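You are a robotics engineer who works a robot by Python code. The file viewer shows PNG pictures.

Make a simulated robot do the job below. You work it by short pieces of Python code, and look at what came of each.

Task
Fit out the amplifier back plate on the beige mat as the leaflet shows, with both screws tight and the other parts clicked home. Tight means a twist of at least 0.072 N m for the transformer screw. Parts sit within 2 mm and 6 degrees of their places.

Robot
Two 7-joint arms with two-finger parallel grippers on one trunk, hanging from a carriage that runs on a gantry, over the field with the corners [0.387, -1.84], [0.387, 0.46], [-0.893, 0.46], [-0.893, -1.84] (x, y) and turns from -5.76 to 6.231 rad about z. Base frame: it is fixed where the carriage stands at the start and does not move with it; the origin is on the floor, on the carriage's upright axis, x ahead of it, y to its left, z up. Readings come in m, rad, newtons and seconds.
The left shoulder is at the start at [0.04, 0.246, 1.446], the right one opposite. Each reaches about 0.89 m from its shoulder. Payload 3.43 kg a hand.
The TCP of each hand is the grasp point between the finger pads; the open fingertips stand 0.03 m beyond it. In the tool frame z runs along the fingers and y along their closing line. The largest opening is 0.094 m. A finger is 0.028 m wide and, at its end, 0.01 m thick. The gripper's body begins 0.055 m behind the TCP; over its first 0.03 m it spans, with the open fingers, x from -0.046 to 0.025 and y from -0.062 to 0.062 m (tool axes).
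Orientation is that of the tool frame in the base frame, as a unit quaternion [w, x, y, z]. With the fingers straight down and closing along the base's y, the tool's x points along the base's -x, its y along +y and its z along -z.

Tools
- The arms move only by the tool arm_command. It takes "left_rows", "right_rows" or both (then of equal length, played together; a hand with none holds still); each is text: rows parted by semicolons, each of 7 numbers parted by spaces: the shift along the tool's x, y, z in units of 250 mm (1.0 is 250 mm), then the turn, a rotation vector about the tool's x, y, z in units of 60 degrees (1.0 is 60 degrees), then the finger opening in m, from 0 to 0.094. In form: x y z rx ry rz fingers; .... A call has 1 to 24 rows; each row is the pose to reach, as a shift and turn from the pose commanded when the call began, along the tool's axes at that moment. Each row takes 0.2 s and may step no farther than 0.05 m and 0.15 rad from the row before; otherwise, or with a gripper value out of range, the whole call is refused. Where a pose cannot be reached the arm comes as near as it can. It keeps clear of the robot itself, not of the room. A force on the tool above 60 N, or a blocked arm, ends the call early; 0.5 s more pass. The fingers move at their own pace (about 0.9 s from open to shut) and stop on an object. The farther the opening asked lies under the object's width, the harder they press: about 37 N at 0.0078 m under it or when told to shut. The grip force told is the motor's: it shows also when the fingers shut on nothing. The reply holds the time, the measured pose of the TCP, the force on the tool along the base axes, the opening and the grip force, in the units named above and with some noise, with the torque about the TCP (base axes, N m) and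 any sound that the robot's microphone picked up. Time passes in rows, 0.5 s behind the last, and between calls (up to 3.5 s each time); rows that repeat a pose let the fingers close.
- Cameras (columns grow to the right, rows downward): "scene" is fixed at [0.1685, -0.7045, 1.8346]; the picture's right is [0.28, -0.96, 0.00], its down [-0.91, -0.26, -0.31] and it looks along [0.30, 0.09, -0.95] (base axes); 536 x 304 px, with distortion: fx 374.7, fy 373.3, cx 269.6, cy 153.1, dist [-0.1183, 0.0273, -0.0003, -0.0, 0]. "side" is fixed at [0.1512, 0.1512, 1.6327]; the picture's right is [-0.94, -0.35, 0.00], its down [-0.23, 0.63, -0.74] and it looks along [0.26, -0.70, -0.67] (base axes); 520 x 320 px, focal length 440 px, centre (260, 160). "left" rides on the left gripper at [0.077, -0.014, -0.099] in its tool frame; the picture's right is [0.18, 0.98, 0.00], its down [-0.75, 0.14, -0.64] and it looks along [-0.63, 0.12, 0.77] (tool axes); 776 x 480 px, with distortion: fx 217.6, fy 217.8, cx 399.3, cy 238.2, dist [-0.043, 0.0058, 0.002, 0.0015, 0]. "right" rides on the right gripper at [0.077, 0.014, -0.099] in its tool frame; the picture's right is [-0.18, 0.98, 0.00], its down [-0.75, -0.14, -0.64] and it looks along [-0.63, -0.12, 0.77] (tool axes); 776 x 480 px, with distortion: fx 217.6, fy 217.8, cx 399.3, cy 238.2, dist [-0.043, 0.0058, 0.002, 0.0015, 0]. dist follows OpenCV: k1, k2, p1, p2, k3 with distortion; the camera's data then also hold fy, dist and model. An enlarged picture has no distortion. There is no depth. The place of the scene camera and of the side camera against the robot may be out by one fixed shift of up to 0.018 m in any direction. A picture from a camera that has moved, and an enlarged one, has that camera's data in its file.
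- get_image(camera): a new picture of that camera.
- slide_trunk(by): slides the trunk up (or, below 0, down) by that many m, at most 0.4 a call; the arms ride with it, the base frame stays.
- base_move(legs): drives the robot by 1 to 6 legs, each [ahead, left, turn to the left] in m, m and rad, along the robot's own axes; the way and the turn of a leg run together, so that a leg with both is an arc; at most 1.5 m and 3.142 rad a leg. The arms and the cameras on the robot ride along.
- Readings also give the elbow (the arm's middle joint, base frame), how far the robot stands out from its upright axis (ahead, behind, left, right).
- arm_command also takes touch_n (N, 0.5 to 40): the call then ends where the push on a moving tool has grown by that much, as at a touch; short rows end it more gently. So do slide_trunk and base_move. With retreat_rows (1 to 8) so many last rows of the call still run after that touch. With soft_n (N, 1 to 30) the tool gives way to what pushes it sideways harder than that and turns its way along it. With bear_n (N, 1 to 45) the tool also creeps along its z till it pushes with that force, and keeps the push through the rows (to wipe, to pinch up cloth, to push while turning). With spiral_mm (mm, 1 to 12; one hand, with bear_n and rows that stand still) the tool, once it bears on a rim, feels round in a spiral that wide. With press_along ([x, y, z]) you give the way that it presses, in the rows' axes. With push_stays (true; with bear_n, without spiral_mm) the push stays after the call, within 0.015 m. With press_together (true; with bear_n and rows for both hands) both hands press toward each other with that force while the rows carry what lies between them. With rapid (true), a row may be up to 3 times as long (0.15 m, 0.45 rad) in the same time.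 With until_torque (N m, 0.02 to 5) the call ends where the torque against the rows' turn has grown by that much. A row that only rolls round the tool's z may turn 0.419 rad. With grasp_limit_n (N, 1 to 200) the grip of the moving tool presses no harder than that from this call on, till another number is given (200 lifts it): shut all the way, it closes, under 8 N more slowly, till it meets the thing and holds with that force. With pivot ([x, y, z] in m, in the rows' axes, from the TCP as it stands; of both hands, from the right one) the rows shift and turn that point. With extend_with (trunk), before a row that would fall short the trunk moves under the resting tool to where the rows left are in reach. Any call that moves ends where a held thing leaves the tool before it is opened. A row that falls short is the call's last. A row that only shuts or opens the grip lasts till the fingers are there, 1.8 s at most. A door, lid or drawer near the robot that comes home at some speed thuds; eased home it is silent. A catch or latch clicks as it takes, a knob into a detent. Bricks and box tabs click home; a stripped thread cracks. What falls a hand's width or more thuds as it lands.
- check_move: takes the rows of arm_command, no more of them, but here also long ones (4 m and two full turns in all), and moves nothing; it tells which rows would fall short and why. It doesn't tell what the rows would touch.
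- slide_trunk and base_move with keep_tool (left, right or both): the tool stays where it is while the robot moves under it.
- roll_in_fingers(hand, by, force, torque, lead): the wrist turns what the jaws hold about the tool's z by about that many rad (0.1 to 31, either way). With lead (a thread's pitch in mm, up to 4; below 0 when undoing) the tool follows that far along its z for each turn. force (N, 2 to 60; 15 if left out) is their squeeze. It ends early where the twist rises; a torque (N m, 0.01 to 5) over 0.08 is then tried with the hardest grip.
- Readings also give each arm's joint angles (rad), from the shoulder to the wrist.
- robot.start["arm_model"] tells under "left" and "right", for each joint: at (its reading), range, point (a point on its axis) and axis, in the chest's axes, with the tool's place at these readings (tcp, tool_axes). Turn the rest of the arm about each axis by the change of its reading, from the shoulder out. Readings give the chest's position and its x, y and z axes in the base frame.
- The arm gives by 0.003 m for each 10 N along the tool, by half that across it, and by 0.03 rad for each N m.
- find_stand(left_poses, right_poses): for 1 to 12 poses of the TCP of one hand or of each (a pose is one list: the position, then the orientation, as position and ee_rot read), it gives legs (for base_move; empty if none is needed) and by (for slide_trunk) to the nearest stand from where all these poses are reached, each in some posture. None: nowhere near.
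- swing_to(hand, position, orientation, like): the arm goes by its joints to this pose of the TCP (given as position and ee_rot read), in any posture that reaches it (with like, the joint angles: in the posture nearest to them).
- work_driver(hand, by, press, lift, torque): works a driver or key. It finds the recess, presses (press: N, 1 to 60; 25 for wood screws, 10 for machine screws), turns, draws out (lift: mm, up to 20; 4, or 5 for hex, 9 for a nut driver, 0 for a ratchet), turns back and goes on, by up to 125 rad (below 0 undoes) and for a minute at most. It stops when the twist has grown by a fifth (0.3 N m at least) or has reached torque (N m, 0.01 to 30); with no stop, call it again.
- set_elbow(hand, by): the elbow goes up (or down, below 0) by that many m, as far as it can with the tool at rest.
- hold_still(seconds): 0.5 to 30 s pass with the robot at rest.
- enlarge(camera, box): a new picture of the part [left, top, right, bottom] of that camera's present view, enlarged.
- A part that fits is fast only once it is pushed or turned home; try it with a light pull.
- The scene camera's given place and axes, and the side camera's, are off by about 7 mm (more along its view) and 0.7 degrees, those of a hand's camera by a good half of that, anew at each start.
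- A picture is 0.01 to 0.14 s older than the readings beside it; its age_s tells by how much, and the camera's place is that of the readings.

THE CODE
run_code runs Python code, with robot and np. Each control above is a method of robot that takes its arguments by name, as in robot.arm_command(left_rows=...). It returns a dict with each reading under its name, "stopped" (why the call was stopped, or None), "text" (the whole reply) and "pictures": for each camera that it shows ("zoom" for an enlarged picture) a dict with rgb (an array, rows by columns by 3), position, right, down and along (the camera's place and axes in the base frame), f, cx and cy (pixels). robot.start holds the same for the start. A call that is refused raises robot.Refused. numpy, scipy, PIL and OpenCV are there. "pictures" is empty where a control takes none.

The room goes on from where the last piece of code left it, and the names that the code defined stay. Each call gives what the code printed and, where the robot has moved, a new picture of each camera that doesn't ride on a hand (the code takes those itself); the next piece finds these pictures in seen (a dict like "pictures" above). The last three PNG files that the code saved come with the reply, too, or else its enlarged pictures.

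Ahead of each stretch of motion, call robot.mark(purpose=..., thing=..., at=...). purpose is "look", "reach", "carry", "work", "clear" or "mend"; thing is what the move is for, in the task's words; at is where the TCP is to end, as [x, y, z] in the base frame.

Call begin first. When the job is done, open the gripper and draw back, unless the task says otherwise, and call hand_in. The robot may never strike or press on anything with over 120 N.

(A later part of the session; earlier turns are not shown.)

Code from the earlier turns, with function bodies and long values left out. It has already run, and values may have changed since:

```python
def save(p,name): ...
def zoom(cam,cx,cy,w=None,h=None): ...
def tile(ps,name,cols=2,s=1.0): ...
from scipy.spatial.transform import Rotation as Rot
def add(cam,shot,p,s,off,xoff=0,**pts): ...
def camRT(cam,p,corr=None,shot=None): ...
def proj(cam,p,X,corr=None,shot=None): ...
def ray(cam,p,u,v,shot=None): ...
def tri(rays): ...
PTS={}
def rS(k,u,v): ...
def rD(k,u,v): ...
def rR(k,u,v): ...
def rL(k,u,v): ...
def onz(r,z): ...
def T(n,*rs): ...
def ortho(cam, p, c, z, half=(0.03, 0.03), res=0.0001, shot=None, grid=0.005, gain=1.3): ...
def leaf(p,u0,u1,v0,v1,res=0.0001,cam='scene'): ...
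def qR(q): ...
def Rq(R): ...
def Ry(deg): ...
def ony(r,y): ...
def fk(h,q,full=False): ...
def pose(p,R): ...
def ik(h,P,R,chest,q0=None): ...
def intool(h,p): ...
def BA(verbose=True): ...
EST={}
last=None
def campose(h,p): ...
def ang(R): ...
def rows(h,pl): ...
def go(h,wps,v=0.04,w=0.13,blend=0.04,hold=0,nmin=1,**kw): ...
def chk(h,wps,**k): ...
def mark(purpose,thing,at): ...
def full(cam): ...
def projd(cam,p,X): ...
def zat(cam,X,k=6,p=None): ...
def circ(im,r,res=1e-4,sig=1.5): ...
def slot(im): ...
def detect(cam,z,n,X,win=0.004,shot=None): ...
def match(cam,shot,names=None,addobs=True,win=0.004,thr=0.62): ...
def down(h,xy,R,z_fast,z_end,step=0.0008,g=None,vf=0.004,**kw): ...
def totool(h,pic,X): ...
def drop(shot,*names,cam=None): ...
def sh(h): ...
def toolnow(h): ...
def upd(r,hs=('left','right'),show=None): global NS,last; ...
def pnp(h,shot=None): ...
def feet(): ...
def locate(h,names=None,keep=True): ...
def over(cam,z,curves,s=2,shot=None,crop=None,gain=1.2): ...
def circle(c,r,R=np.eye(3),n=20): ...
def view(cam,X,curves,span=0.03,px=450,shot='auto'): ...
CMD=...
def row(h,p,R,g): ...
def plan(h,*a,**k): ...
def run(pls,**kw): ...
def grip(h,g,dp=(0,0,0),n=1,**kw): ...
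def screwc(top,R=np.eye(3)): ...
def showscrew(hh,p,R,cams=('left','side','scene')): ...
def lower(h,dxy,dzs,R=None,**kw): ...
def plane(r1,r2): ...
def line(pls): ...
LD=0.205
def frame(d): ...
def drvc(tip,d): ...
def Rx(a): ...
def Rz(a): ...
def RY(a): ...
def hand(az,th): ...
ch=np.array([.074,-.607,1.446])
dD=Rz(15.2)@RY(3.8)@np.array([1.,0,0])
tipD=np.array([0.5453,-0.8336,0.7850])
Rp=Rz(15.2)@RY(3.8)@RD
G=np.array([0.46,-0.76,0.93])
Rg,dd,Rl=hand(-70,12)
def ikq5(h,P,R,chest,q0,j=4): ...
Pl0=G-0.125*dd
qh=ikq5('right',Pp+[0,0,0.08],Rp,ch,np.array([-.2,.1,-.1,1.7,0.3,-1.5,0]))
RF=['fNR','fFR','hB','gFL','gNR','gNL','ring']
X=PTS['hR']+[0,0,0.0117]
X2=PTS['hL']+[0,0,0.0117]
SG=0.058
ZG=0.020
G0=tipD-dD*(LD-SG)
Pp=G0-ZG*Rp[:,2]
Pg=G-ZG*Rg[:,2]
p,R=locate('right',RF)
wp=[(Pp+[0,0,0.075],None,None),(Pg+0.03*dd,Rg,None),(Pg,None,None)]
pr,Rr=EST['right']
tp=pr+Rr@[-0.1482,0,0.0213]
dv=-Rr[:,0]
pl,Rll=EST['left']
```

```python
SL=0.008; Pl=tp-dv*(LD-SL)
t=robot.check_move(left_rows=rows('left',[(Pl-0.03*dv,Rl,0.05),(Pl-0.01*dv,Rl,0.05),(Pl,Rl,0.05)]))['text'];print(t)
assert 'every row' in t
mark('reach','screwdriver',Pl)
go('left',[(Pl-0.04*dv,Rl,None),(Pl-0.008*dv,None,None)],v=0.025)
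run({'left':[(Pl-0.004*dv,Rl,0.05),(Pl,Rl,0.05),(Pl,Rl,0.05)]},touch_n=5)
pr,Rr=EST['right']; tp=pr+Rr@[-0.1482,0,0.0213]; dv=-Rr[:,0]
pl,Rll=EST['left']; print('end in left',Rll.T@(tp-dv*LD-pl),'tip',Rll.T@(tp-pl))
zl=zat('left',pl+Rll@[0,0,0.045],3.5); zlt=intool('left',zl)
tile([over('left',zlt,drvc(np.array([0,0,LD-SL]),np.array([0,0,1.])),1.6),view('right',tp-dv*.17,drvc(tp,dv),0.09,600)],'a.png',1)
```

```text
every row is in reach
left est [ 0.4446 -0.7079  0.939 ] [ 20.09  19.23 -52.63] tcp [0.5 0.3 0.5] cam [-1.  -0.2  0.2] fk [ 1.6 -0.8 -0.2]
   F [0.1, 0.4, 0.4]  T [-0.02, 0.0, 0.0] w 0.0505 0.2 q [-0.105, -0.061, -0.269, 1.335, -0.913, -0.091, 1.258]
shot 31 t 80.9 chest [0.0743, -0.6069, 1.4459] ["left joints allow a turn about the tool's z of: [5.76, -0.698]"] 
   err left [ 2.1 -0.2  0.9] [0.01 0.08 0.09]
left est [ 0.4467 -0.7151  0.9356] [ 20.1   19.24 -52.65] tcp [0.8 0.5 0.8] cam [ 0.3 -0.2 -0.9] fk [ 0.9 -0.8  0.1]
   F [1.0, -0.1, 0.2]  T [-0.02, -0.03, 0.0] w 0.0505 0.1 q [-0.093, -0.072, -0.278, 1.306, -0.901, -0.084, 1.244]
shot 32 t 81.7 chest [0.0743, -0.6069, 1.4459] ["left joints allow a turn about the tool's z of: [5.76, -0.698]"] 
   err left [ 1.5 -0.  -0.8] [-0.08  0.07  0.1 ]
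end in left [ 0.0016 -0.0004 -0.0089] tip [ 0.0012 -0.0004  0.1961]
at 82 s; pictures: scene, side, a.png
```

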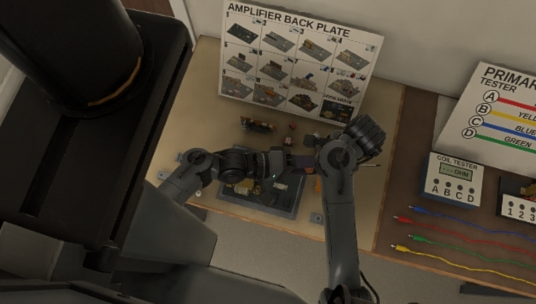

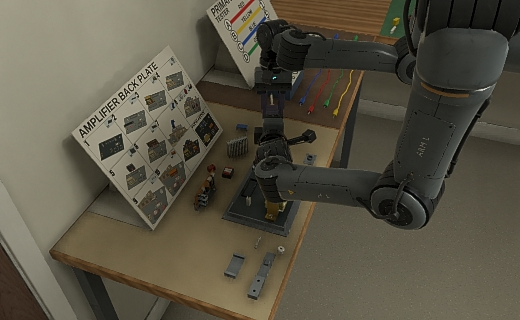

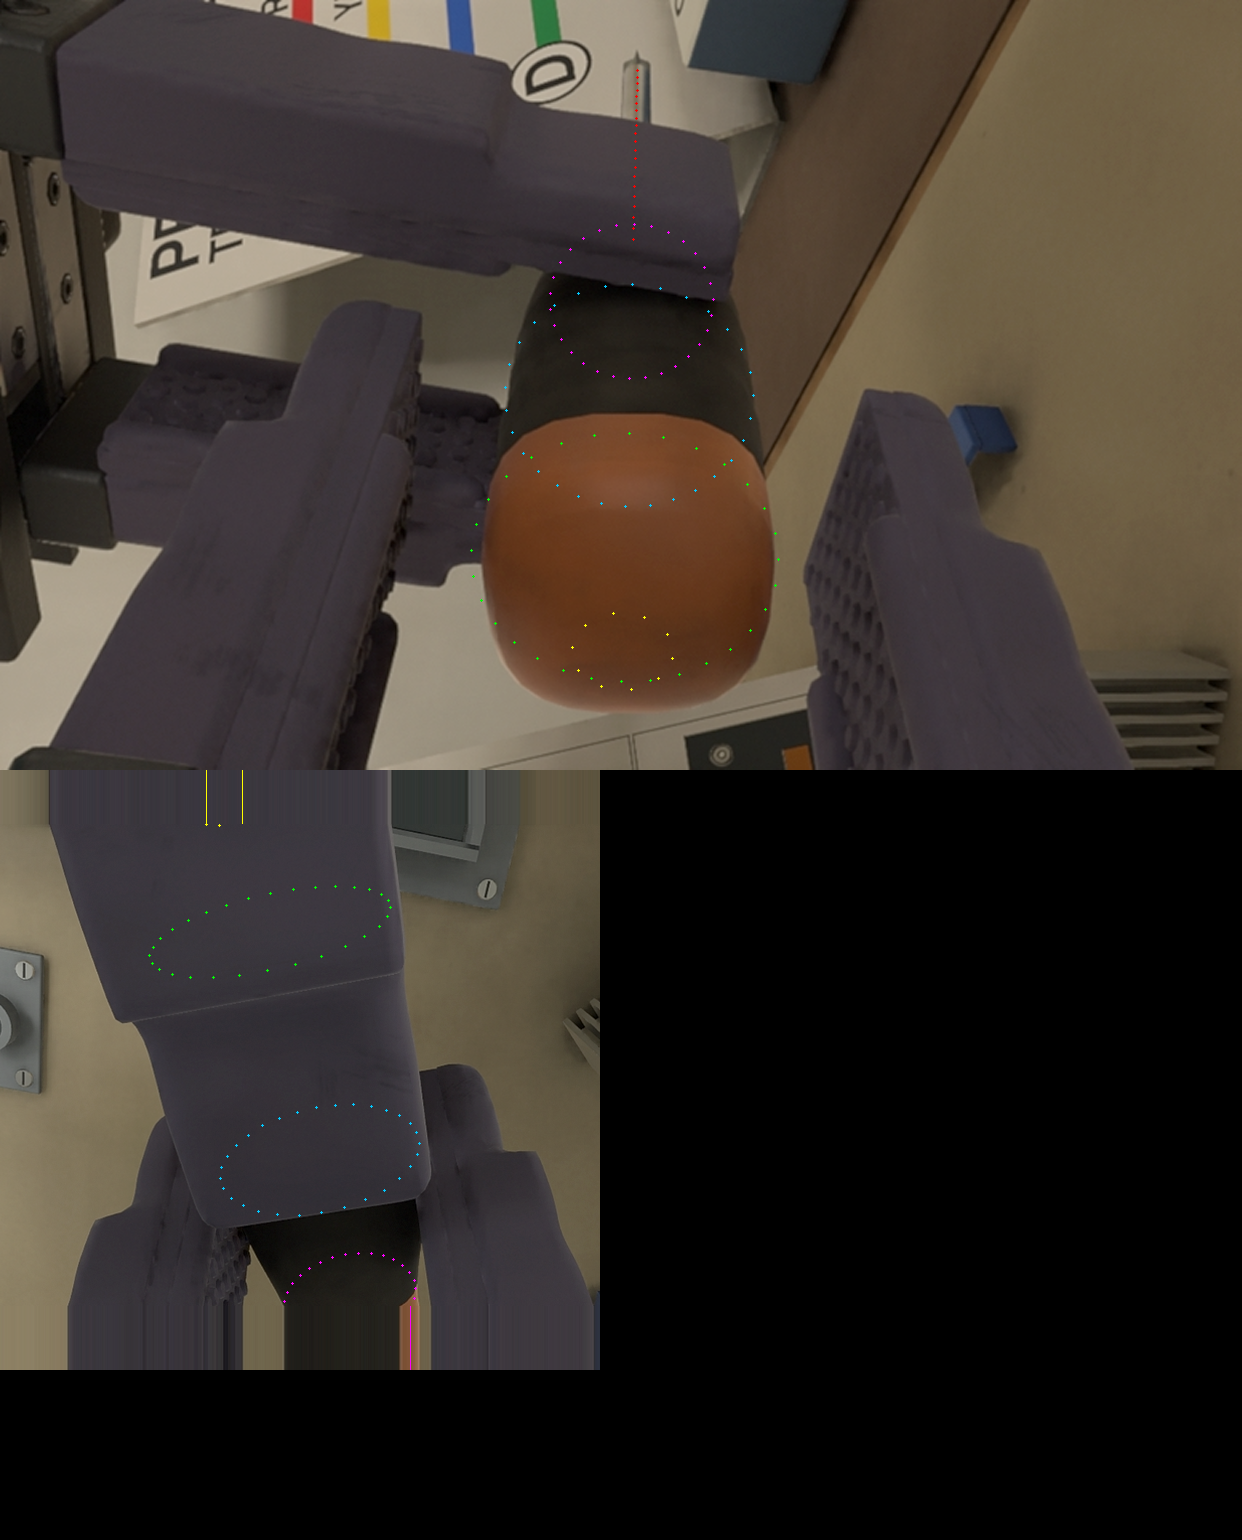

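```python
print('tip',onz(ray('left',zlt,637.5/1.6,50/1.6),0.196))
r=ray('left',zlt,630/1.6,414/1.6); print('boundary',onz(r,-0.0089+0.0158))
za=zat('left',tp); zb=zat('left',pl,5)
tile([over('left',intool('left',za),drvc(np.array([0.004,0,0.196]),np.array([0.012,0,1.])),1.0),over('left',intool('left',zb),drvc(np.array([0.004,0,0.196]),np.array([0.012,0,1.])),1.0),view('scene',tp-dv*.03,drvc(tp,dv),0.09,480),view('side',tp-dv*.06,drvc(tp,dv),0.09,480)],'a.png',2)
```

```text
tip [ 0.0046 -0.0008  0.196 ]
boundary [ 0.018  -0.0026  0.0069]
at 82 s; pictures: a.png
```

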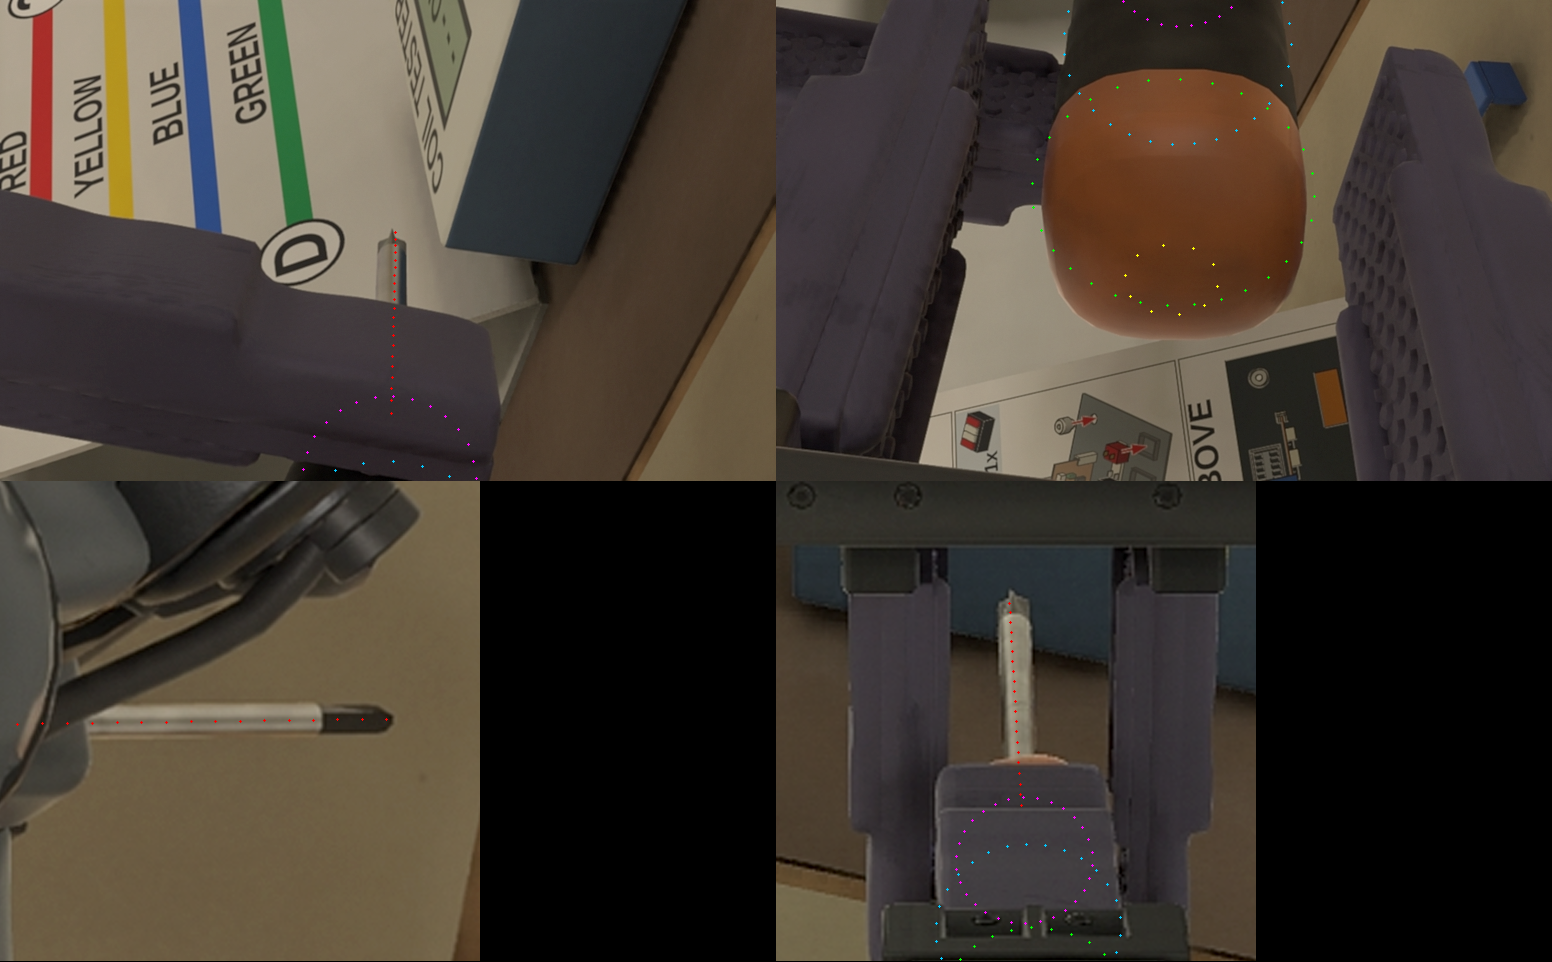

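```python
p,R=CMD['left']; p2=p+0.0017*R[:,0]-0.0003*R[:,1]; R2=R@Rot.from_euler('y',0.1,degrees=True).as_matrix()
run({'left':[(p2,R2,0.05)]+[(p2,R2,0.0)]*4},grasp_limit_n=200)
print(last['right_wrist_force'],last['right_wrist_torque'])
assert 0.028<last['left_grip_width']<0.036
HO={h:(CMD[h],EST[h]) for h in CMD}
mark('clear','screwdriver',Pg-0.04*Rg[:,2])
grip('right',0.052,n=2)
za=zat('left',tp); zb=zat('left',pl,5)
tile([over('left',intool('left',za),drvc(np.array([0.0,0,0.197]),np.array([0.0,0,1.])),1.0),over('left',intool('left',zb),drvc(np.array([0.0,0,0.196]),np.array([0.0,0,1.])),1.0)],'a.png',2)
```

```text
left est [ 0.4442 -0.7152  0.9358] [ 20.15  19.29 -52.62] tcp [0.1 0.5 0.2] cam [-0.7 -0.8  0.3] fk [ 1.7 -0.6 -0.1]
   F [0.2, 0.2, 0.0] [0.04, -0.05, -0.03] T [-0.03, 0.04, 0.02] w 0.0283 37.2 q [-0.099, -0.072, -0.278, 1.312, -0.899, -0.086, 1.243]
shot 33 t 83.2 chest [0.0742, -0.6069, 1.4459] ["left joints allow a turn about the tool's z of: [5.76, -0.698]"] 
   err left [ 0.6  0.5 -0.9] [-0.01  0.08  0.25]
[0.5, -0.8, -1.5] [0.0, -0.02, 0.02]
right est [ 0.4628 -0.7635  0.947 ] [-69.83  -4.01  11.16] tcp [-0.4  1.1  1.3] cam [ 0.3 -0.1 -0.9] fk [ 1.2 -1.5 -0.4]
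   F [-0.3, 0.5, 0.4] [0.06, 0.04, -0.21] T [0.0, -0.03, -0.04] w 0.0517 0.1 q [-0.017, 0.012, -0.298, 1.761, 0.892, -1.848, 0.66]
shot 34 t 84.2 chest [0.0742, -0.6069, 1.4459] ["right joints allow a turn about the tool's z of: [2.618, -0.698]"] 
   err right [ 1.3  0.4 -2.6] [-0.03 -0.1   0.15]
at 84 s; pictures: scene, side, a.png
```

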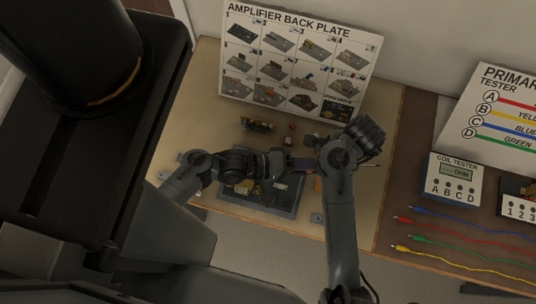

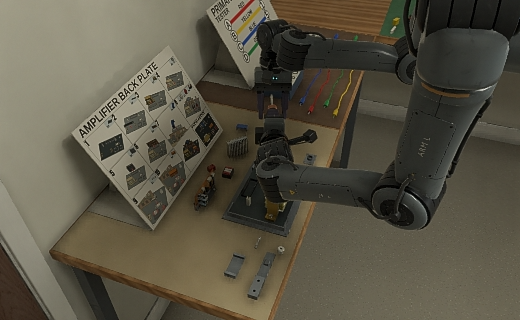

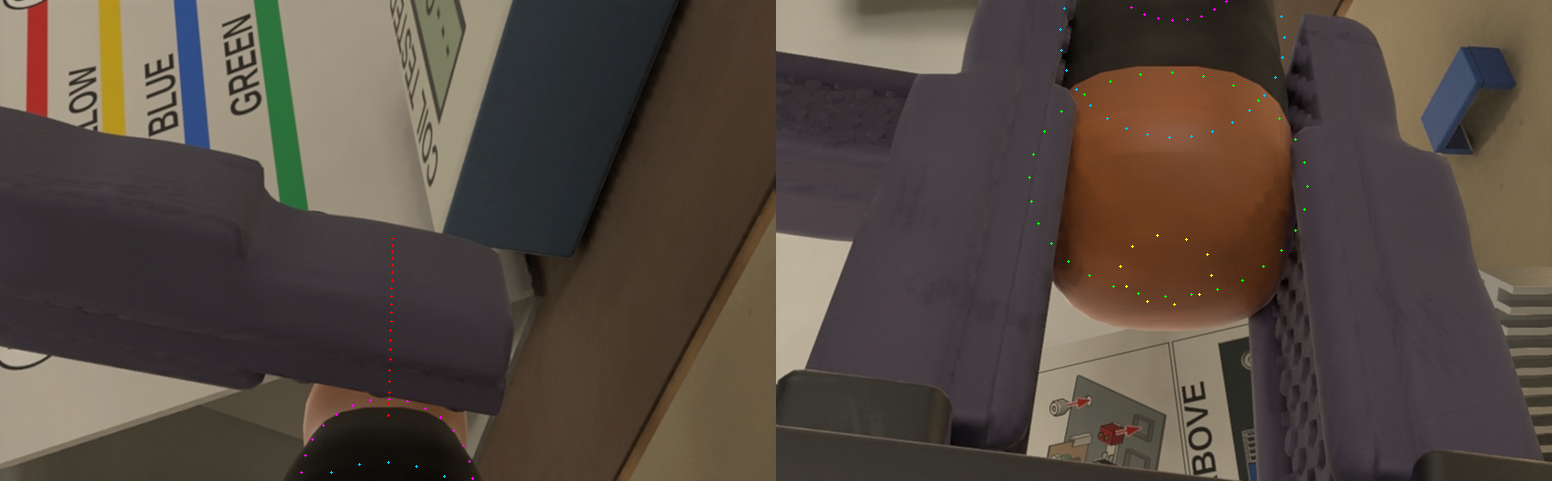

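```python
LT=0.197; Rv=Ry(20); tgt=PTS['hR']+[0,0,0.012+0.008]
mark('carry','screwdriver',tgt+[0,0,LT])
z0=last['chest position'][2]; upd(robot.slide_trunk(by=0.06)); dzc=last['chest position'][2]-z0; print(dzc)
for h in CMD: CMD[h]=(CMD[h][0]+[0,0,dzc],CMD[h][1])
def tipplan(h,wps,L,**k):
    c=CMD[h]; CMD[h]=(c[0]+c[1]@L,c[1])
    try: pl=plan(h,wps,**k)
    finally: CMD[h]=c
    return [(p-R@L,R,g) for p,R,g in pl]
TIP=np.array([0.0005,0,LT])
pr,Rr=CMD['right']
plR=plan('right',[(pr-0.035*Rr[:,2]+0.01*dd,None,None),((0.475,-0.87,1.035),Ry(-70),None)],v=0.025,blend=0.015)
p,R=CMD['left']; t0=p+R@TIP
plL=tipplan('left',[(t0-0.04*dd+[0,0,-0.008],None,None),(tgt+[0.008,-0.035,0.02],Rv,None),(tgt+[0,-0.004,0.005],None,None),(tgt,None,None)],TIP,v=0.03,w=0.12,blend=0.02)
plL=[(p,R,0.0)]+plL+[plL[-1]]
N=len(plL); plR+= [plR[-1]]*(N-len(plR))
t=robot.check_move(left_rows=rows('left',plL),right_rows=rows('right',plR))['text'];print(N,t)
for a in plL[::2]: print(a[0],a[0]+a[1]@TIP)
assert 'every row' in t
run({'left':plL,'right':plR})
p,R=locate('left')
tp=p+R@TIP; print('tip',(tp-PTS['hR'])*1e3)
X=PTS['hR']+[0,0,0.0119]
tile([view(c,tp-[0,0,.004],[drvc(tp,R[:,2])[0]]+screwc(X)[:2],0.05) for c in('left','scene','side','right')],'a.png',3)
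```

```text
left est [ 0.444  -0.7148  0.9956] [ 20.15  19.28 -52.6 ] tcp [ 0.5 -0.3  0.9] cam [ 0.1 -1.3 -0.9] fk [1.2 0.  0.1]
   F [1.2, 0.0, -0.9]  T [0.06, 0.03, -0.04] w 0.0283 37.0 q [-0.099, -0.075, -0.276, 1.309, -0.901, -0.089, 1.239]
right est [ 0.4632 -0.7629  1.0078] [-69.85  -3.95  11.2 ] tcp [-0.7 -1.4 -0.2] cam [ 1.3 -2.1 -0.8] fk [0.9 0.5 0.2]
   F [-0.1, 0.9, 0.0]  T [0.01, -0.03, 0.04] w 0.0517 0.1 q [-0.017, 0.01, -0.297, 1.763, 0.888, -1.848, 0.661]
shot 35 t 85.5 chest [0.074, -0.6051, 1.5066] [] 
0.060699999999999976
17 left hand would fall short: row 13, 14, 15, 16, 17 (row 13: joint 5, 7 at its end (1 is at the shoulder); short by 0.006 m and 0.157 rad; another posture of the arm reaches the last pose; with extend_with the robot looks for a place from which the rows are in reach)
[ 0.4436 -0.7157  0.9974] [ 0.5087 -0.8971  0.9564]
[ 0.4283 -0.6755  0.9998] [ 0.4929 -0.8556  0.9531]
[ 0.4152 -0.6507  1.0236] [ 0.4743 -0.8154  0.933 ]
[ 0.4055 -0.6356  1.0413] [ 0.4556 -0.7754  0.9118]
[ 0.3987 -0.6284  1.0516] [ 0.4369 -0.7355  0.8907]
[ 0.394  -0.6273  1.0528] [ 0.4183 -0.6956  0.8696]
[ 0.3908 -0.63    1.0436] [ 0.3996 -0.6556  0.8484]
[ 0.3835 -0.6103  1.0225] [ 0.3831 -0.6104  0.8255]
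[ 0.3812 -0.5974  1.0132] [ 0.3808 -0.5975  0.8162]
Traceback (most recent call last):
  File "code50", line 20, in <module>
    assert 'every row' in t
           ^^^^^^^^^^^^^^^^
AssertionError
at 86 s; pictures: scene, side
```

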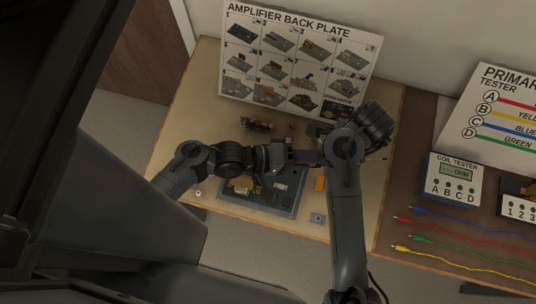

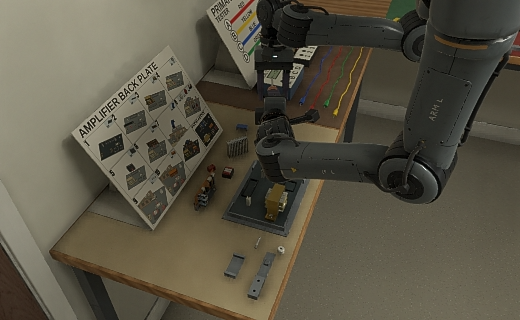

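```python
ch=np.array(last['chest position']);CH=np.array(last['chest axes']).T
def w2c(P,R): return CH.T@(np.asarray(P)-ch),CH.T@R
q0=np.array(last['left_joint angles'])
for yaw in (20,0):
  for q5 in(-0.5,0.0):
    P,R=w2c(tgt+[0,-0.01,LT+0.025],Ry(yaw)); qh=ikq5('left',P,R,np.zeros(3),np.array([0,.1,-.8,1.8,q5,-1.7,1]));print(yaw,qh)
    for t in np.linspace(0,1,6):
        p,R=fk('left',q0+(qh-q0)*t); print('  ',CH@p+ch,CH@(p+R@TIP)+ch)
p,R=CMD['left']
for yaw in(20,0,-30):
  for mid in [None,(-45,40),(-30,45),(-50,30)]:
    wp=[(t0-0.04*dd+[0,0,-0.008],None,None)]
    if mid:
        Rm=hand(mid[0],mid[1])[2]; Rm=Rm@Rz((90+mid[0]-yaw)*0.7)
        wp.append((np.array([0.40,-0.635,1.04])+Rm@TIP,Rm,None))
    wp+=[(tgt+[0.015,-0.03,0.025],Ry(yaw),None),(tgt+[0,-0.004,0.005],None,None),(tgt,None,None)]
    pl=tipplan('left',wp,TIP,v=0.03,w=0.12,blend=0.02); pr_=(plR+[plR[-1]]*10)[:len(pl)]
    print(yaw,mid,len(pl),robot.check_move(left_rows=rows('left',pl),right_rows=rows('right',pr_))['text'][:130])
```

```text
20 [-0.1187 -0.08   -0.5649  1.8722 -0.5    -1.8465  1.3733]
   [ 0.4451 -0.7147  0.9957] [ 0.5107 -0.8958  0.9543]
   [ 0.4408 -0.716   0.9793] [ 0.4925 -0.881   0.8849]
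   [ 0.435  -0.7015  0.9735] [ 0.476  -0.835   0.8346]
   [ 0.4248 -0.6756  0.9813] [ 0.4554 -0.7676  0.8097]
   [ 0.4073 -0.643   1.0032] [ 0.4247 -0.6888  0.8124]
   [ 0.3808 -0.6075  1.0382] [ 0.3803 -0.6077  0.8412]
20 [-0.0438  0.0417 -0.7591  1.8888  0.     -1.8283  1.093 ]
   [ 0.4451 -0.7147  0.9957] [ 0.5107 -0.8958  0.9543]
   [ 0.4582 -0.7082  0.9743] [ 0.5211 -0.866   0.8747]
   [ 0.4639 -0.6871  0.9693] [ 0.5248 -0.8064  0.8248]
   [ 0.4551 -0.6593  0.9803] [ 0.5073 -0.7344  0.8058]
   [ 0.4274 -0.6314  1.0042] [ 0.4596 -0.6648  0.8128]
   [ 0.3808 -0.6075  1.0382] [ 0.3803 -0.6077  0.8412]
0 [-0.1186 -0.08   -0.5649  1.8722 -0.5    -1.8465  1.0243]
   [ 0.4451 -0.7147  0.9957] [ 0.5107 -0.8958  0.9543]
   [ 0.4408 -0.716   0.9793] [ 0.4925 -0.881   0.8848]
   [ 0.435  -0.7015  0.9735] [ 0.476  -0.8349  0.8345]
   [ 0.4248 -0.6756  0.9813] [ 0.4554 -0.7675  0.8097]
   [ 0.4073 -0.643   1.0032] [ 0.4247 -0.6887  0.8123]
   [ 0.3808 -0.6075  1.0382] [ 0.3803 -0.6075  0.8412]
0 [-0.0438  0.0417 -0.7591  1.8888  0.     -1.8283  0.7439]
   [ 0.4451 -0.7147  0.9957] [ 0.5107 -0.8958  0.9543]
   [ 0.4582 -0.7082  0.9743] [ 0.5211 -0.866   0.8746]
   [ 0.4639 -0.6871  0.9693] [ 0.5248 -0.8064  0.8248]
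   [ 0.4551 -0.6593  0.9803] [ 0.5073 -0.7343  0.8057]
   [ 0.4274 -0.6314  1.0042] [ 0.4596 -0.6647  0.8128]
   [ 0.3808 -0.6075  1.0382] [ 0.3803 -0.6075  0.8412]
20 None 15 left hand would fall short: row 12, 13, 14, 15 (row 12: joint 5, 7 at its end (1 is at the shoulder); short by 0.005 m and 0.157 r
20 (-45, 40) 17 every row is in reach
20 (-30, 45) 18 every row is in reach
20 (-50, 30) 17 every row is in reach
0 None 16 left hand would fall short: row 14, 15 (row 14: joint 5, 7 at its end (1 is at the shoulder); short by 0.004 m and 0.052 rad; anot
0 (-45, 40) 18 every row is in reach
0 (-30, 45) 19 every row is in reach
0 (-50, 30) 18 every row is in reach
-30 None 17 every row is in reach
-30 (-45, 40) 20 every row is in reach
-30 (-30, 45) 21 every row is in reach
-30 (-50, 30) 20 every row is in reach
at 86 s; pictures: scene, side
```

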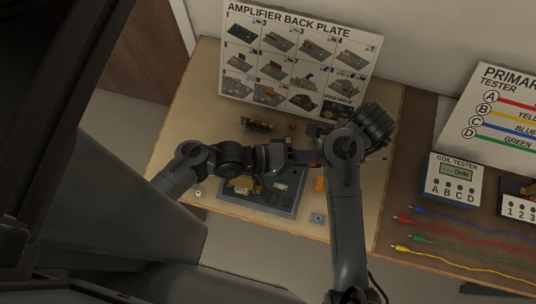

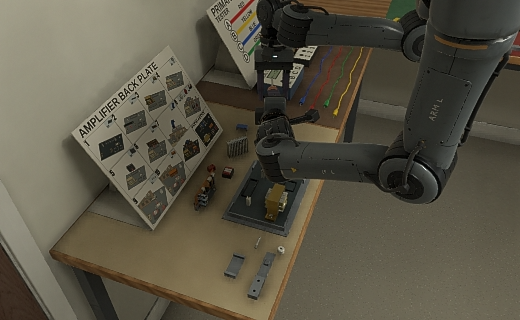

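```python
yaw=0;mid=(-42,42);Rv=Ry(yaw)
Rm=hand(mid[0],mid[1])[2]; Rm=Rm@Rz((90+mid[0]-yaw)*0.7); Mid=np.array([0.40,-0.635,1.04])+Rm@TIP
wp=[(t0-0.045*dd+[0,0,-0.008],None,None),(Mid,Rm,None),(tgt+[0.012,-0.03,0.028],Rv,None),(tgt+[0,-0.004,0.005],None,None),(tgt,None,None)]
plL=tipplan('left',wp,TIP,v=0.03,w=0.12,blend=0.02);plL=[(p,R,0.0)]+plL+[plL[-1]]
pr_=(plR+[plR[-1]]*10)[:len(plL)]
t=robot.check_move(left_rows=rows('left',plL),right_rows=rows('right',pr_))['text'];print(t)
tips=np.array([a[0]+a[1]@TIP for a in plL]);print(tips[::2])
assert 'every row' in t and tips[tips[:,0]>0.42,2].min()>0.85
run({'left':plL,'right':pr_})
p,R=locate('left')
tp=p+R@TIP; print('tip',(tp-PTS['hR'])*1e3)
X=PTS['hR']+[0,0,0.0119]
tile([view(c,tp-[0,0,.004],[drvc(tp,R[:,2])[0]]+screwc(X)[:2],0.05) for c in('left','scene','side')],'a.png',3)
```

```text
every row is in reach
[[ 0.5087 -0.8971  0.9564]
 [ 0.4958 -0.8549  0.9556]
 [ 0.4983 -0.8175  0.9423]
 [ 0.5027 -0.7802  0.9271]
 [ 0.5063 -0.7432  0.9119]
 [ 0.4857 -0.7124  0.8955]
 [ 0.4551 -0.6845  0.8786]
 [ 0.4245 -0.6565  0.8617]
 [ 0.3952 -0.6282  0.8439]
 [ 0.3808 -0.5975  0.8162]]
left est [ 0.3819 -0.5995  1.012 ] [-0.02 -0.13  0.34] tcp [ 0.5 -0.7 -0.3] cam [-0.5 -1.8 -0.5] fk [1.4 0.6 0.5]
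   F [-0.1, 0.2, -0.9]  T [0.02, 0.0, 0.02] w 0.0283 37.1 q [-0.019, 0.089, -0.824, 1.833, 0.223, -1.765, 0.59]
right est [ 0.4761 -0.8684  1.0306] [-69.9   -0.12   0.12] tcp [-0.5 -0.9  0.2] cam [ 1.4 -1.5 -1. ] fk [0.6 0.3 0.1]
   F [-0.2, 1.3, 0.3]  T [0.0, 0.01, 0.0] w 0.0517 0.0 q [-0.021, 0.227, -0.267, 1.85, 0.836, -1.864, 0.7]
shot 36 t 89.9 chest [0.0741, -0.6051, 1.5066] ["left joints allow a turn about the tool's z of: [0.873, -2.967]", "right joints allow a turn about the tool's z of: [2.443, -0.698]"] 
   err left [ 0.6 -2.  -1.2] [ 0.34  0.13 -0.02]
   err right [ 1.1  1.6 -4.4] [0.12 0.12 0.1 ]
fNL 0.94 [-0.9 -0.8] | fNR 0.94 [-1.3 -0.2] | fFL 0.77 X | fFR 0.89 [-1.8 -0.5] | hB 1.56 [-1.7 -0.8] | ring 2.09 [-1.4 -0.1] | gNL 0.94 [-1.4 -0.2] | gFL 0.95 [-1.4 -0.2] | bush 2.32 [-0.7 -1. ] | 
pnp left [ 0.4  1.1 -0.2 -1.1  1.  -1.6] {'fNL': 0.3, 'fNR': 0.4, 'fFR': 0.1, 'hB': 1.0, 'ring': 0.3, 'gNL': 0.2, 'gFL': 0.2, 'bush': 0.2}
tool [ 0.3821 -0.6007  1.0124] [ 0.13 -0.14  0.29] est [ 0.3819 -0.5995  1.012 ]
tip [ 0.323  -2.1715 19.1687]
at 90 s; pictures: scene, side, a.png
```

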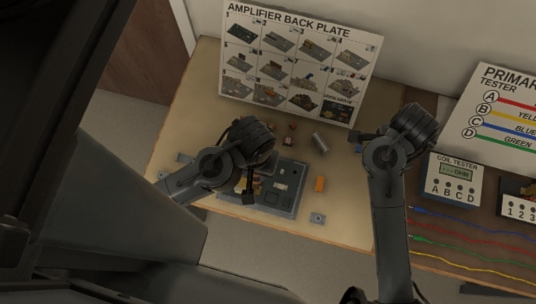

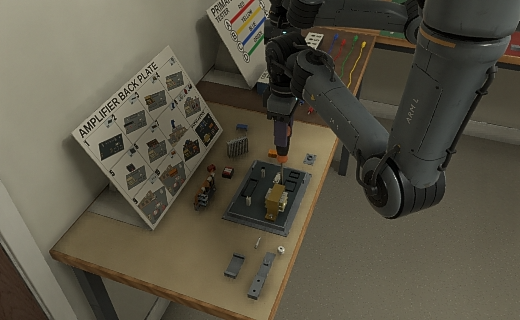

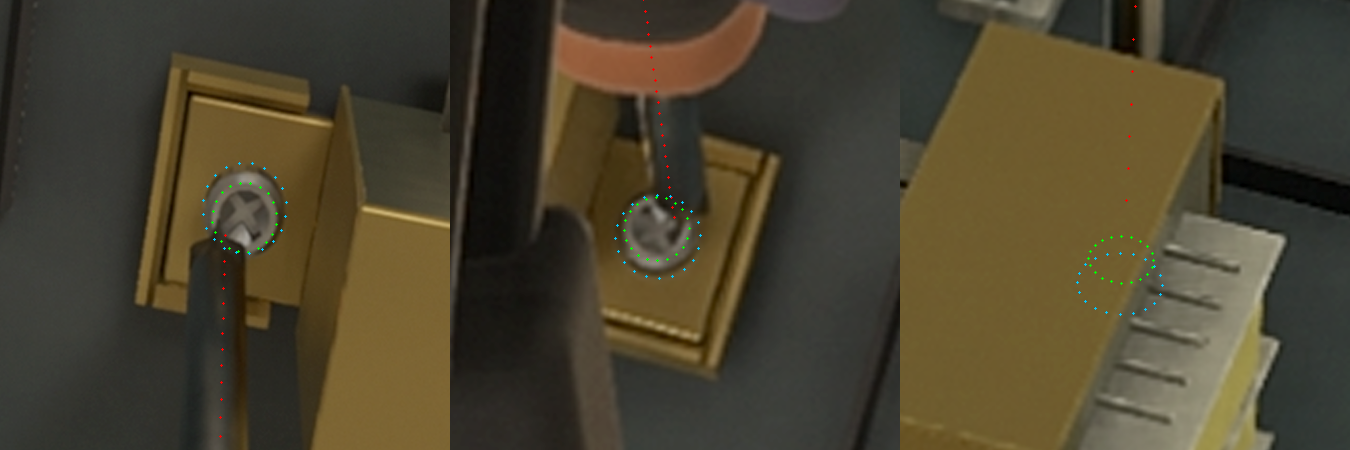

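```python
TIP=np.array([0.0007,-0.001,0.197])
mark('work','right transformer screw',PTS['hR']+[0,0,0.012+LT])
lower('left',(0.0003,0.0014),[0.0005,0.001,0.0015,0.0015],touch_n=3)
def showtip(hh,zt=0.0119):
    p,R=locate('left',keep=False)
    tp=p+R@TIP; print('tip',(tp-PTS[hh])*1e3)
    X=PTS[hh]+[0,0,zt]
    tile([view(c,tp-[0,0,.004],[drvc(tp,R[:,2])[0]]+screwc(X)[:2],0.04) for c in('left','scene','side')],'a.png',3); return tp
tp=showtip('hR')
```

```text
left est [ 0.3815 -0.5958  1.0103] [ 0.05 -0.09  0.33] tcp [-0.1 -0.6 -0.4] cam [-0.8 -0.6 -0.5] fk [1.8 0.3 0.6]
   F [0.2, 0.9, -1.3]  T [-0.01, -0.02, -0.05] w 0.0283 37.1 q [-0.026, 0.093, -0.815, 1.836, 0.223, -1.759, 0.583]
shot 37 t 90.9 chest [0.074, -0.6051, 1.5066] ["left joints allow a turn about the tool's z of: [0.873, -3.142]"] 
   err left [-0.   0.3 -1.5] [0.33 0.09 0.05]
fNL 0.94 [-1.1  1.1] | fNR 0.94 [-1.2  1.8] | fFL 0.78 X | fFR 0.87 [-1.9  1.9] | hB 1.59 [-2.   1.3] | ring 2.08 [-1.3  2.1] | gNL 0.94 [-1.3  2. ] | gFL 0.95 [-1.4  2. ] | bush 2.4 [-1.1  0.9] | 
pnp left [-0.8  1.1 -0.4 -0.7 -1.5 -1.6] {'fNL': 0.3, 'fNR': 0.3, 'fFR': 0.6, 'hB': 1.3, 'ring': 0.2, 'gNL': 0.1, 'gFL': 0.1, 'bush': 0.1}
tool [ 0.3816 -0.5973  1.0108] [ 0.15 -0.08  0.23] est [ 0.3815 -0.5958  1.0103]
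tip [-0.1535  0.045  17.5683]
at 91 s; pictures: scene, side, a.png
```

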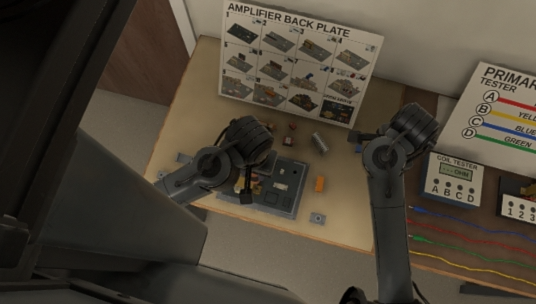

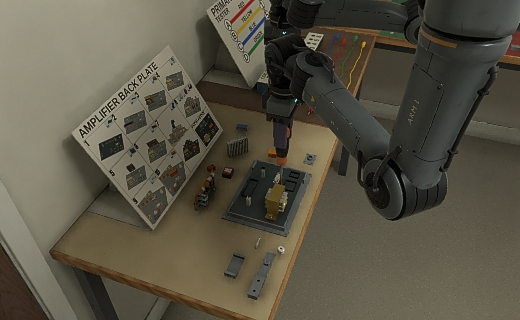

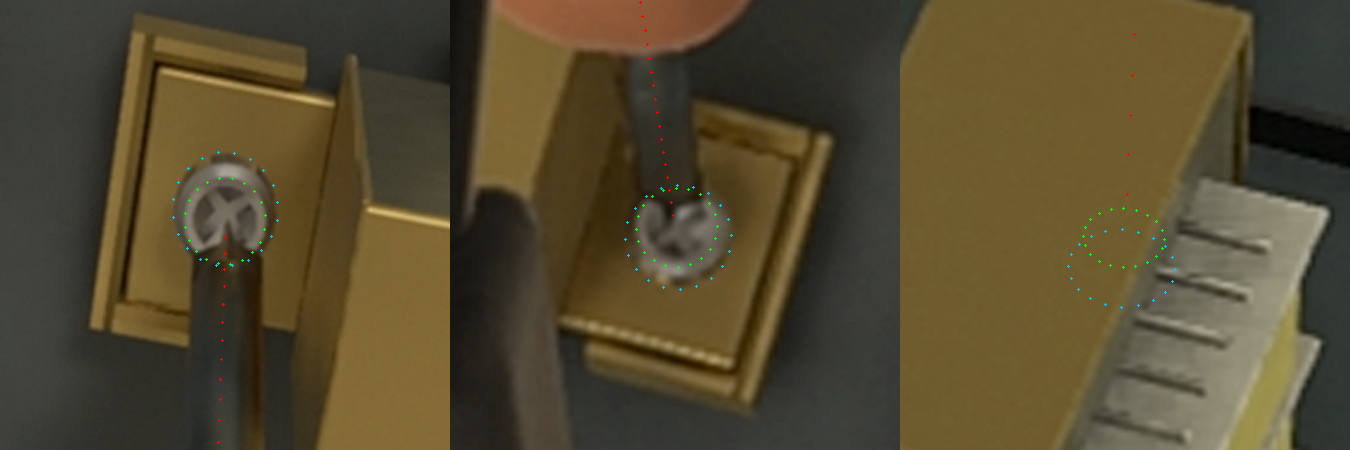

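```python
r=robot.work_driver(hand='left',by=45,press=10,lift=4,torque=0.13)
upd(r,show=['left'])
tp=showtip('hR',0.0088)
```

```text
left est [ 0.3773 -0.5906  1.0022] [-53.86   1.3   -1.63] tcp [ 0.9 -1.   0. ] cam [-0.  -1.  -0.2] fk [0.9 0.9 0.3]
   F [1.0, -0.5, -0.4]  T [-0.04, -0.03, -0.02] w 0.0286 36.9 q [-0.124, 0.058, -0.658, 1.861, -0.168, -1.693, -0.131]
shot 38 t 109.2 chest [0.0741, -0.605, 1.5064] ['turned: 0.908', 'stopped: the bit has left its recess'] 
fNL 0.9 [0.7 0.5] | fNR 0.94 [0.1 1. ] | fFL 0.84 [ 0.3 -0.1] | fFR 0.19 X | hB 0.02 X | ring 1.95 [-0.1  1.1] | gNL 0.95 [0. 1.] | gFL 0.96 [-0.2  1. ] | 
pnp left [-0.6  0.3 -0.6 -0.4  1.4 -2.3] {'fNL': 0.4, 'fNR': 0.2, 'fFL': 0.6, 'ring': 0.1, 'gNL': 0.3, 'gFL': 0.4}
tool [ 0.3769 -0.5918  1.0027] [-53.69   1.29  -1.7 ] est [ 0.3773 -0.5906  1.0022]
tip [-0.7066 -0.1915  9.5577]
at 109 s; pictures: scene, side, a.png
```

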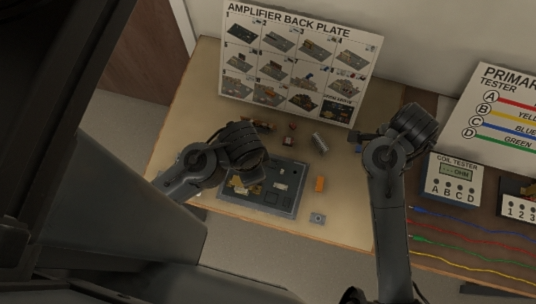

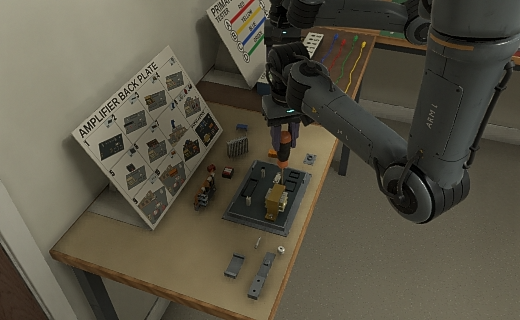

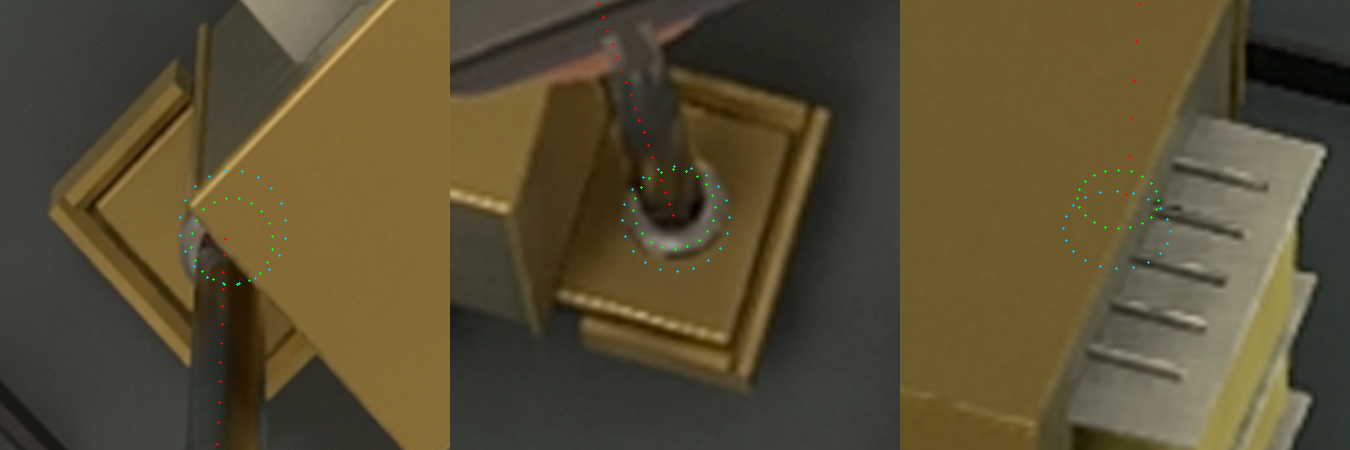

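```python
print(r['text'])
CMD['left']=EST['left']
for sgn in(1,-1):
    print(sgn,robot.check_move(left_rows='; '.join('0 0 0 0 0 %.3f 0'%(sgn*k*15/60) for k in range(1,20)))['text'])
p,R=EST['left']; cam=p+R@[0.09,-0.015,-0.13]
tile([zat('side',cam,3),zat('scene',cam,3),zat('left',p+R@[0,0,0.06],3)],'a.png',2)
```

```text
time: 109.2
left_position: [0.3782, -0.5916, 1.0022]
left_ee_rot: [0.016, 0.453, 0.892, -0.007]
left_wrist_force: [1.0, -0.5, -0.4]
left_wrist_torque: [-0.04, -0.03, -0.02]
left_grip_width: 0.0286
left_grip_force: 36.9
left_joint angles: [-0.124, 0.058, -0.658, 1.861, -0.168, -1.693, -0.131]
left_elbow: [0.0926, -0.3565, 1.1689]
right_position: [0.4754, -0.8693, 1.032]
right_ee_rot: [-0.001, 0.572, 0.82, 0.0]
right_wrist_force: [-0.4, -1.3, -0.4]
right_wrist_torque: [-0.02, -0.02, 0.0]
right_grip_width: 0.0517
right_grip_force: 0.1
right_joint angles: [-0.021, 0.23, -0.269, 1.854, 0.836, -1.868, 0.702]
right_elbow: [0.143, -0.9204, 1.1733]
trunk travel left (down, up): [-0.739, 0.042]
robot x, y, heading: [0.0746, -0.6054, 0.019]
stands out: [0.452, 0.094, 0.32, 0.382]
chest position: [0.0741, -0.605, 1.5064]
chest axes: [[0.9999, 0.016, 0.0001], [-0.016, 0.9999, 0.0001], [-0.0001, -0.0001, 1.0]]
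turned: 0.908
stopped: the bit has left its recess
1 left hand would fall short: row 14, 15, 16, 17, 18, 19 (row 14: the arm would meet the robot's body; short by 0.001 m and 0.157 rad; another posture of the arm reaches the last pose; with extend_with the robot looks for a place from which the rows are in reach)
-1 left hand would fall short: row 17, 18, 19 (row 17: joint 5, 7 at its end (1 is at the shoulder); short by 0.0 m and 0.297 rad; another posture of the arm reaches the last pose; with extend_with the robot looks for a place from which the rows are in reach)
at 109 s; pictures: scene, side, a.png
```

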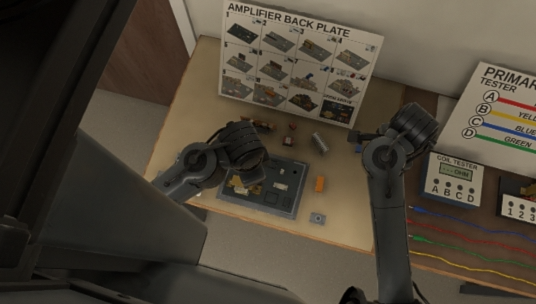

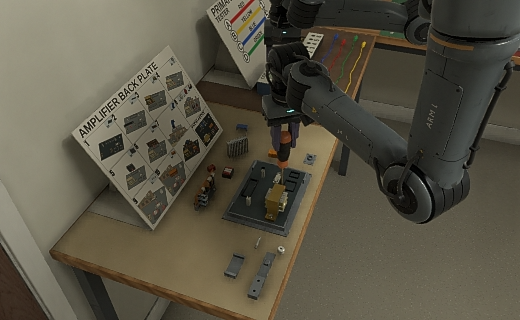

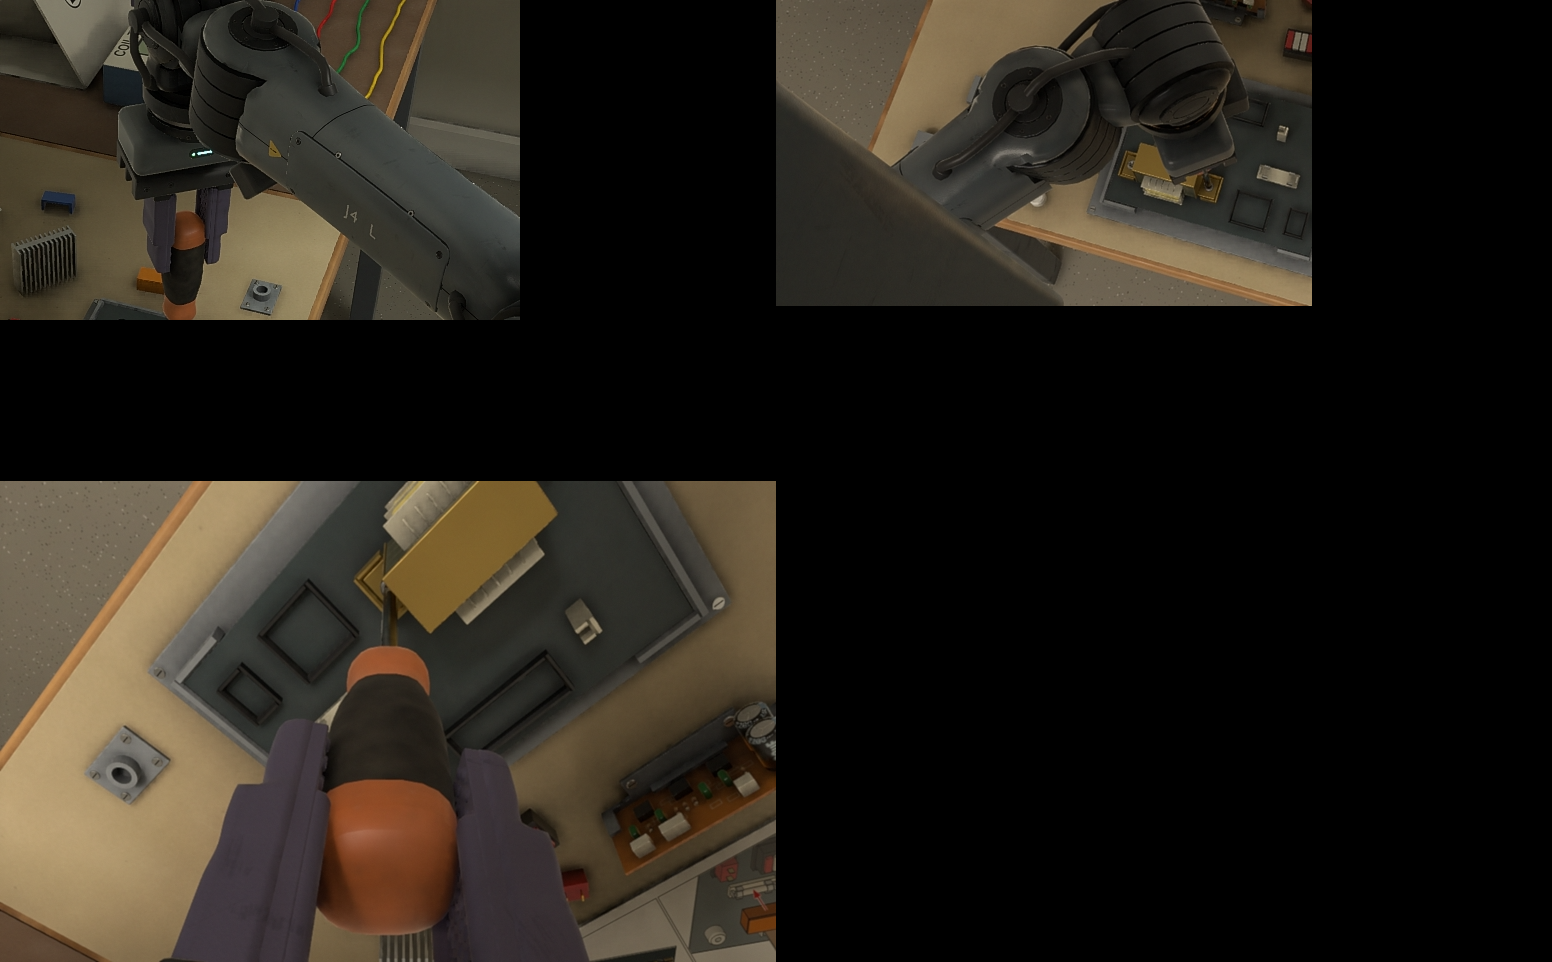

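```python
P,Rt,pts=fk('left',last['left_joint angles'],True); print([Rt.T@(a-P) for a in pts[3:6]])
mark('mend','right transformer screw',PTS['hR']+[0,0,0.018+LT])
p,R=CMD['left']; t0=p+R@TIP; t1=PTS['hR']+[0.0002,0.001,0.0185]
pl=tipplan('left',[(t0+[0,0,0.008],None,None)],TIP,v=0.005)
Ra=Ry(-53.8)
pl+=[(t1-Ra@TIP,Ra,0.0)]
run({'left':pl})
pl=[(t1-Ra@TIP,Ry(a),0.0) for a in np.linspace(-53.8,125.9,10)[1:]]
run({'left':pl})
upd(robot.slide_trunk(by=0.038,keep_tool='both'))
tp=showtip('hR')
```

```text
[array([ 0.3491, -0.0937, -0.1776]), array([ 0.0769, -0.0101, -0.1805]), array([-0.  ,  0.  , -0.19])]
left est [ 0.3817 -0.5958  1.0114] [-53.77  -0.52  -0.04] tcp [ 0.2 -0.3  0. ] cam [-0.3 -0.6 -0.2] fk [1.3 0.8 0.2]
   F [0.2, 0.8, -2.3]  T [0.01, -0.03, 0.02] w 0.0286 36.3 q [-0.091, 0.024, -0.661, 1.84, -0.166, -1.761, -0.131]
shot 39 t 110.5 chest [0.0739, -0.605, 1.5066] ["left joints allow a turn about the tool's z of: [0.0, -4.014]"] 
   err left [-0.5  0.7 -0.3] [-0.04  0.52  0.04]
left est [ 0.3832 -0.5978  1.011 ] [125.99  -0.64   0.3 ] tcp [-0.4  0.9  0.3] cam [ 1.  -1.3 -0.4] fk [1.  0.8 0.3]
   F [-0.2, -1.0, -0.7]  T [0.02, 0.01, 0.0] w 0.0286 36.8 q [0.176, 0.143, -1.121, 1.756, 1.023, -1.838, 2.288]
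shot 40 t 112.7 chest [0.074, -0.6051, 1.5066] ["left joints allow a turn about the tool's z of: [3.142, -0.873]"] 
   err left [ 1.1 -1.3 -0.7] [0.3  0.64 0.09]
left est [ 0.3814 -0.5986  1.0108] [125.81  -0.32  -0.  ] tcp [ 0.3  1.2 -0.8] cam [ 0.5 -0.5  0.6] fk [0.9 0.5 0.3]
   F [0.0, 0.6, -0.6]  T [0.02, -0.02, 0.0] w 0.0286 37.1 q [0.072, 0.07, -1.014, 1.653, 1.026, -1.691, 2.169]
right est [ 0.4762 -0.8699  1.0306] [-69.88  -0.11   0.08] tcp [ 0.2  0.7 -0.3] cam [ 0.7  0.7 -0.4] fk [ 0.2 -0.3  0.4]
   F [0.9, -0.1, 0.0]  T [-0.04, -0.01, 0.01] w 0.0517 0.0 q [-0.038, 0.134, -0.202, 1.751, 0.829, -1.742, 0.623]
shot 41 t 114.0 chest [0.073, -0.6065, 1.5438] [] 
fNL 0.39 X | fNR 0.85 [-0.3 -0.6] | fFL 0.91 [ 0.  -0.9] | hB 1.63 [-0.5 -0.9] | ring 2.16 [-0.4 -0.7] | gNL 0.91 [-0.4 -0.7] | gFL 0.92 [-0.4 -0.8] | bush 0.04 X | 
pnp left [-0.7  0.2  0.1 -0.5  0.6 -1.1] {'fNR': 0.4, 'fFL': 0.5, 'hB': 0.9, 'ring': 0.2, 'gNL': 0.1, 'gFL': 0.5}
tool [ 0.3821 -0.5984  1.0115] [125.97  -0.34   0.03] est [ 0.3814 -0.5986  1.0108]
tip [ 1.4141 -0.7388 18.2557]
at 114 s; pictures: scene, side, a.png
```

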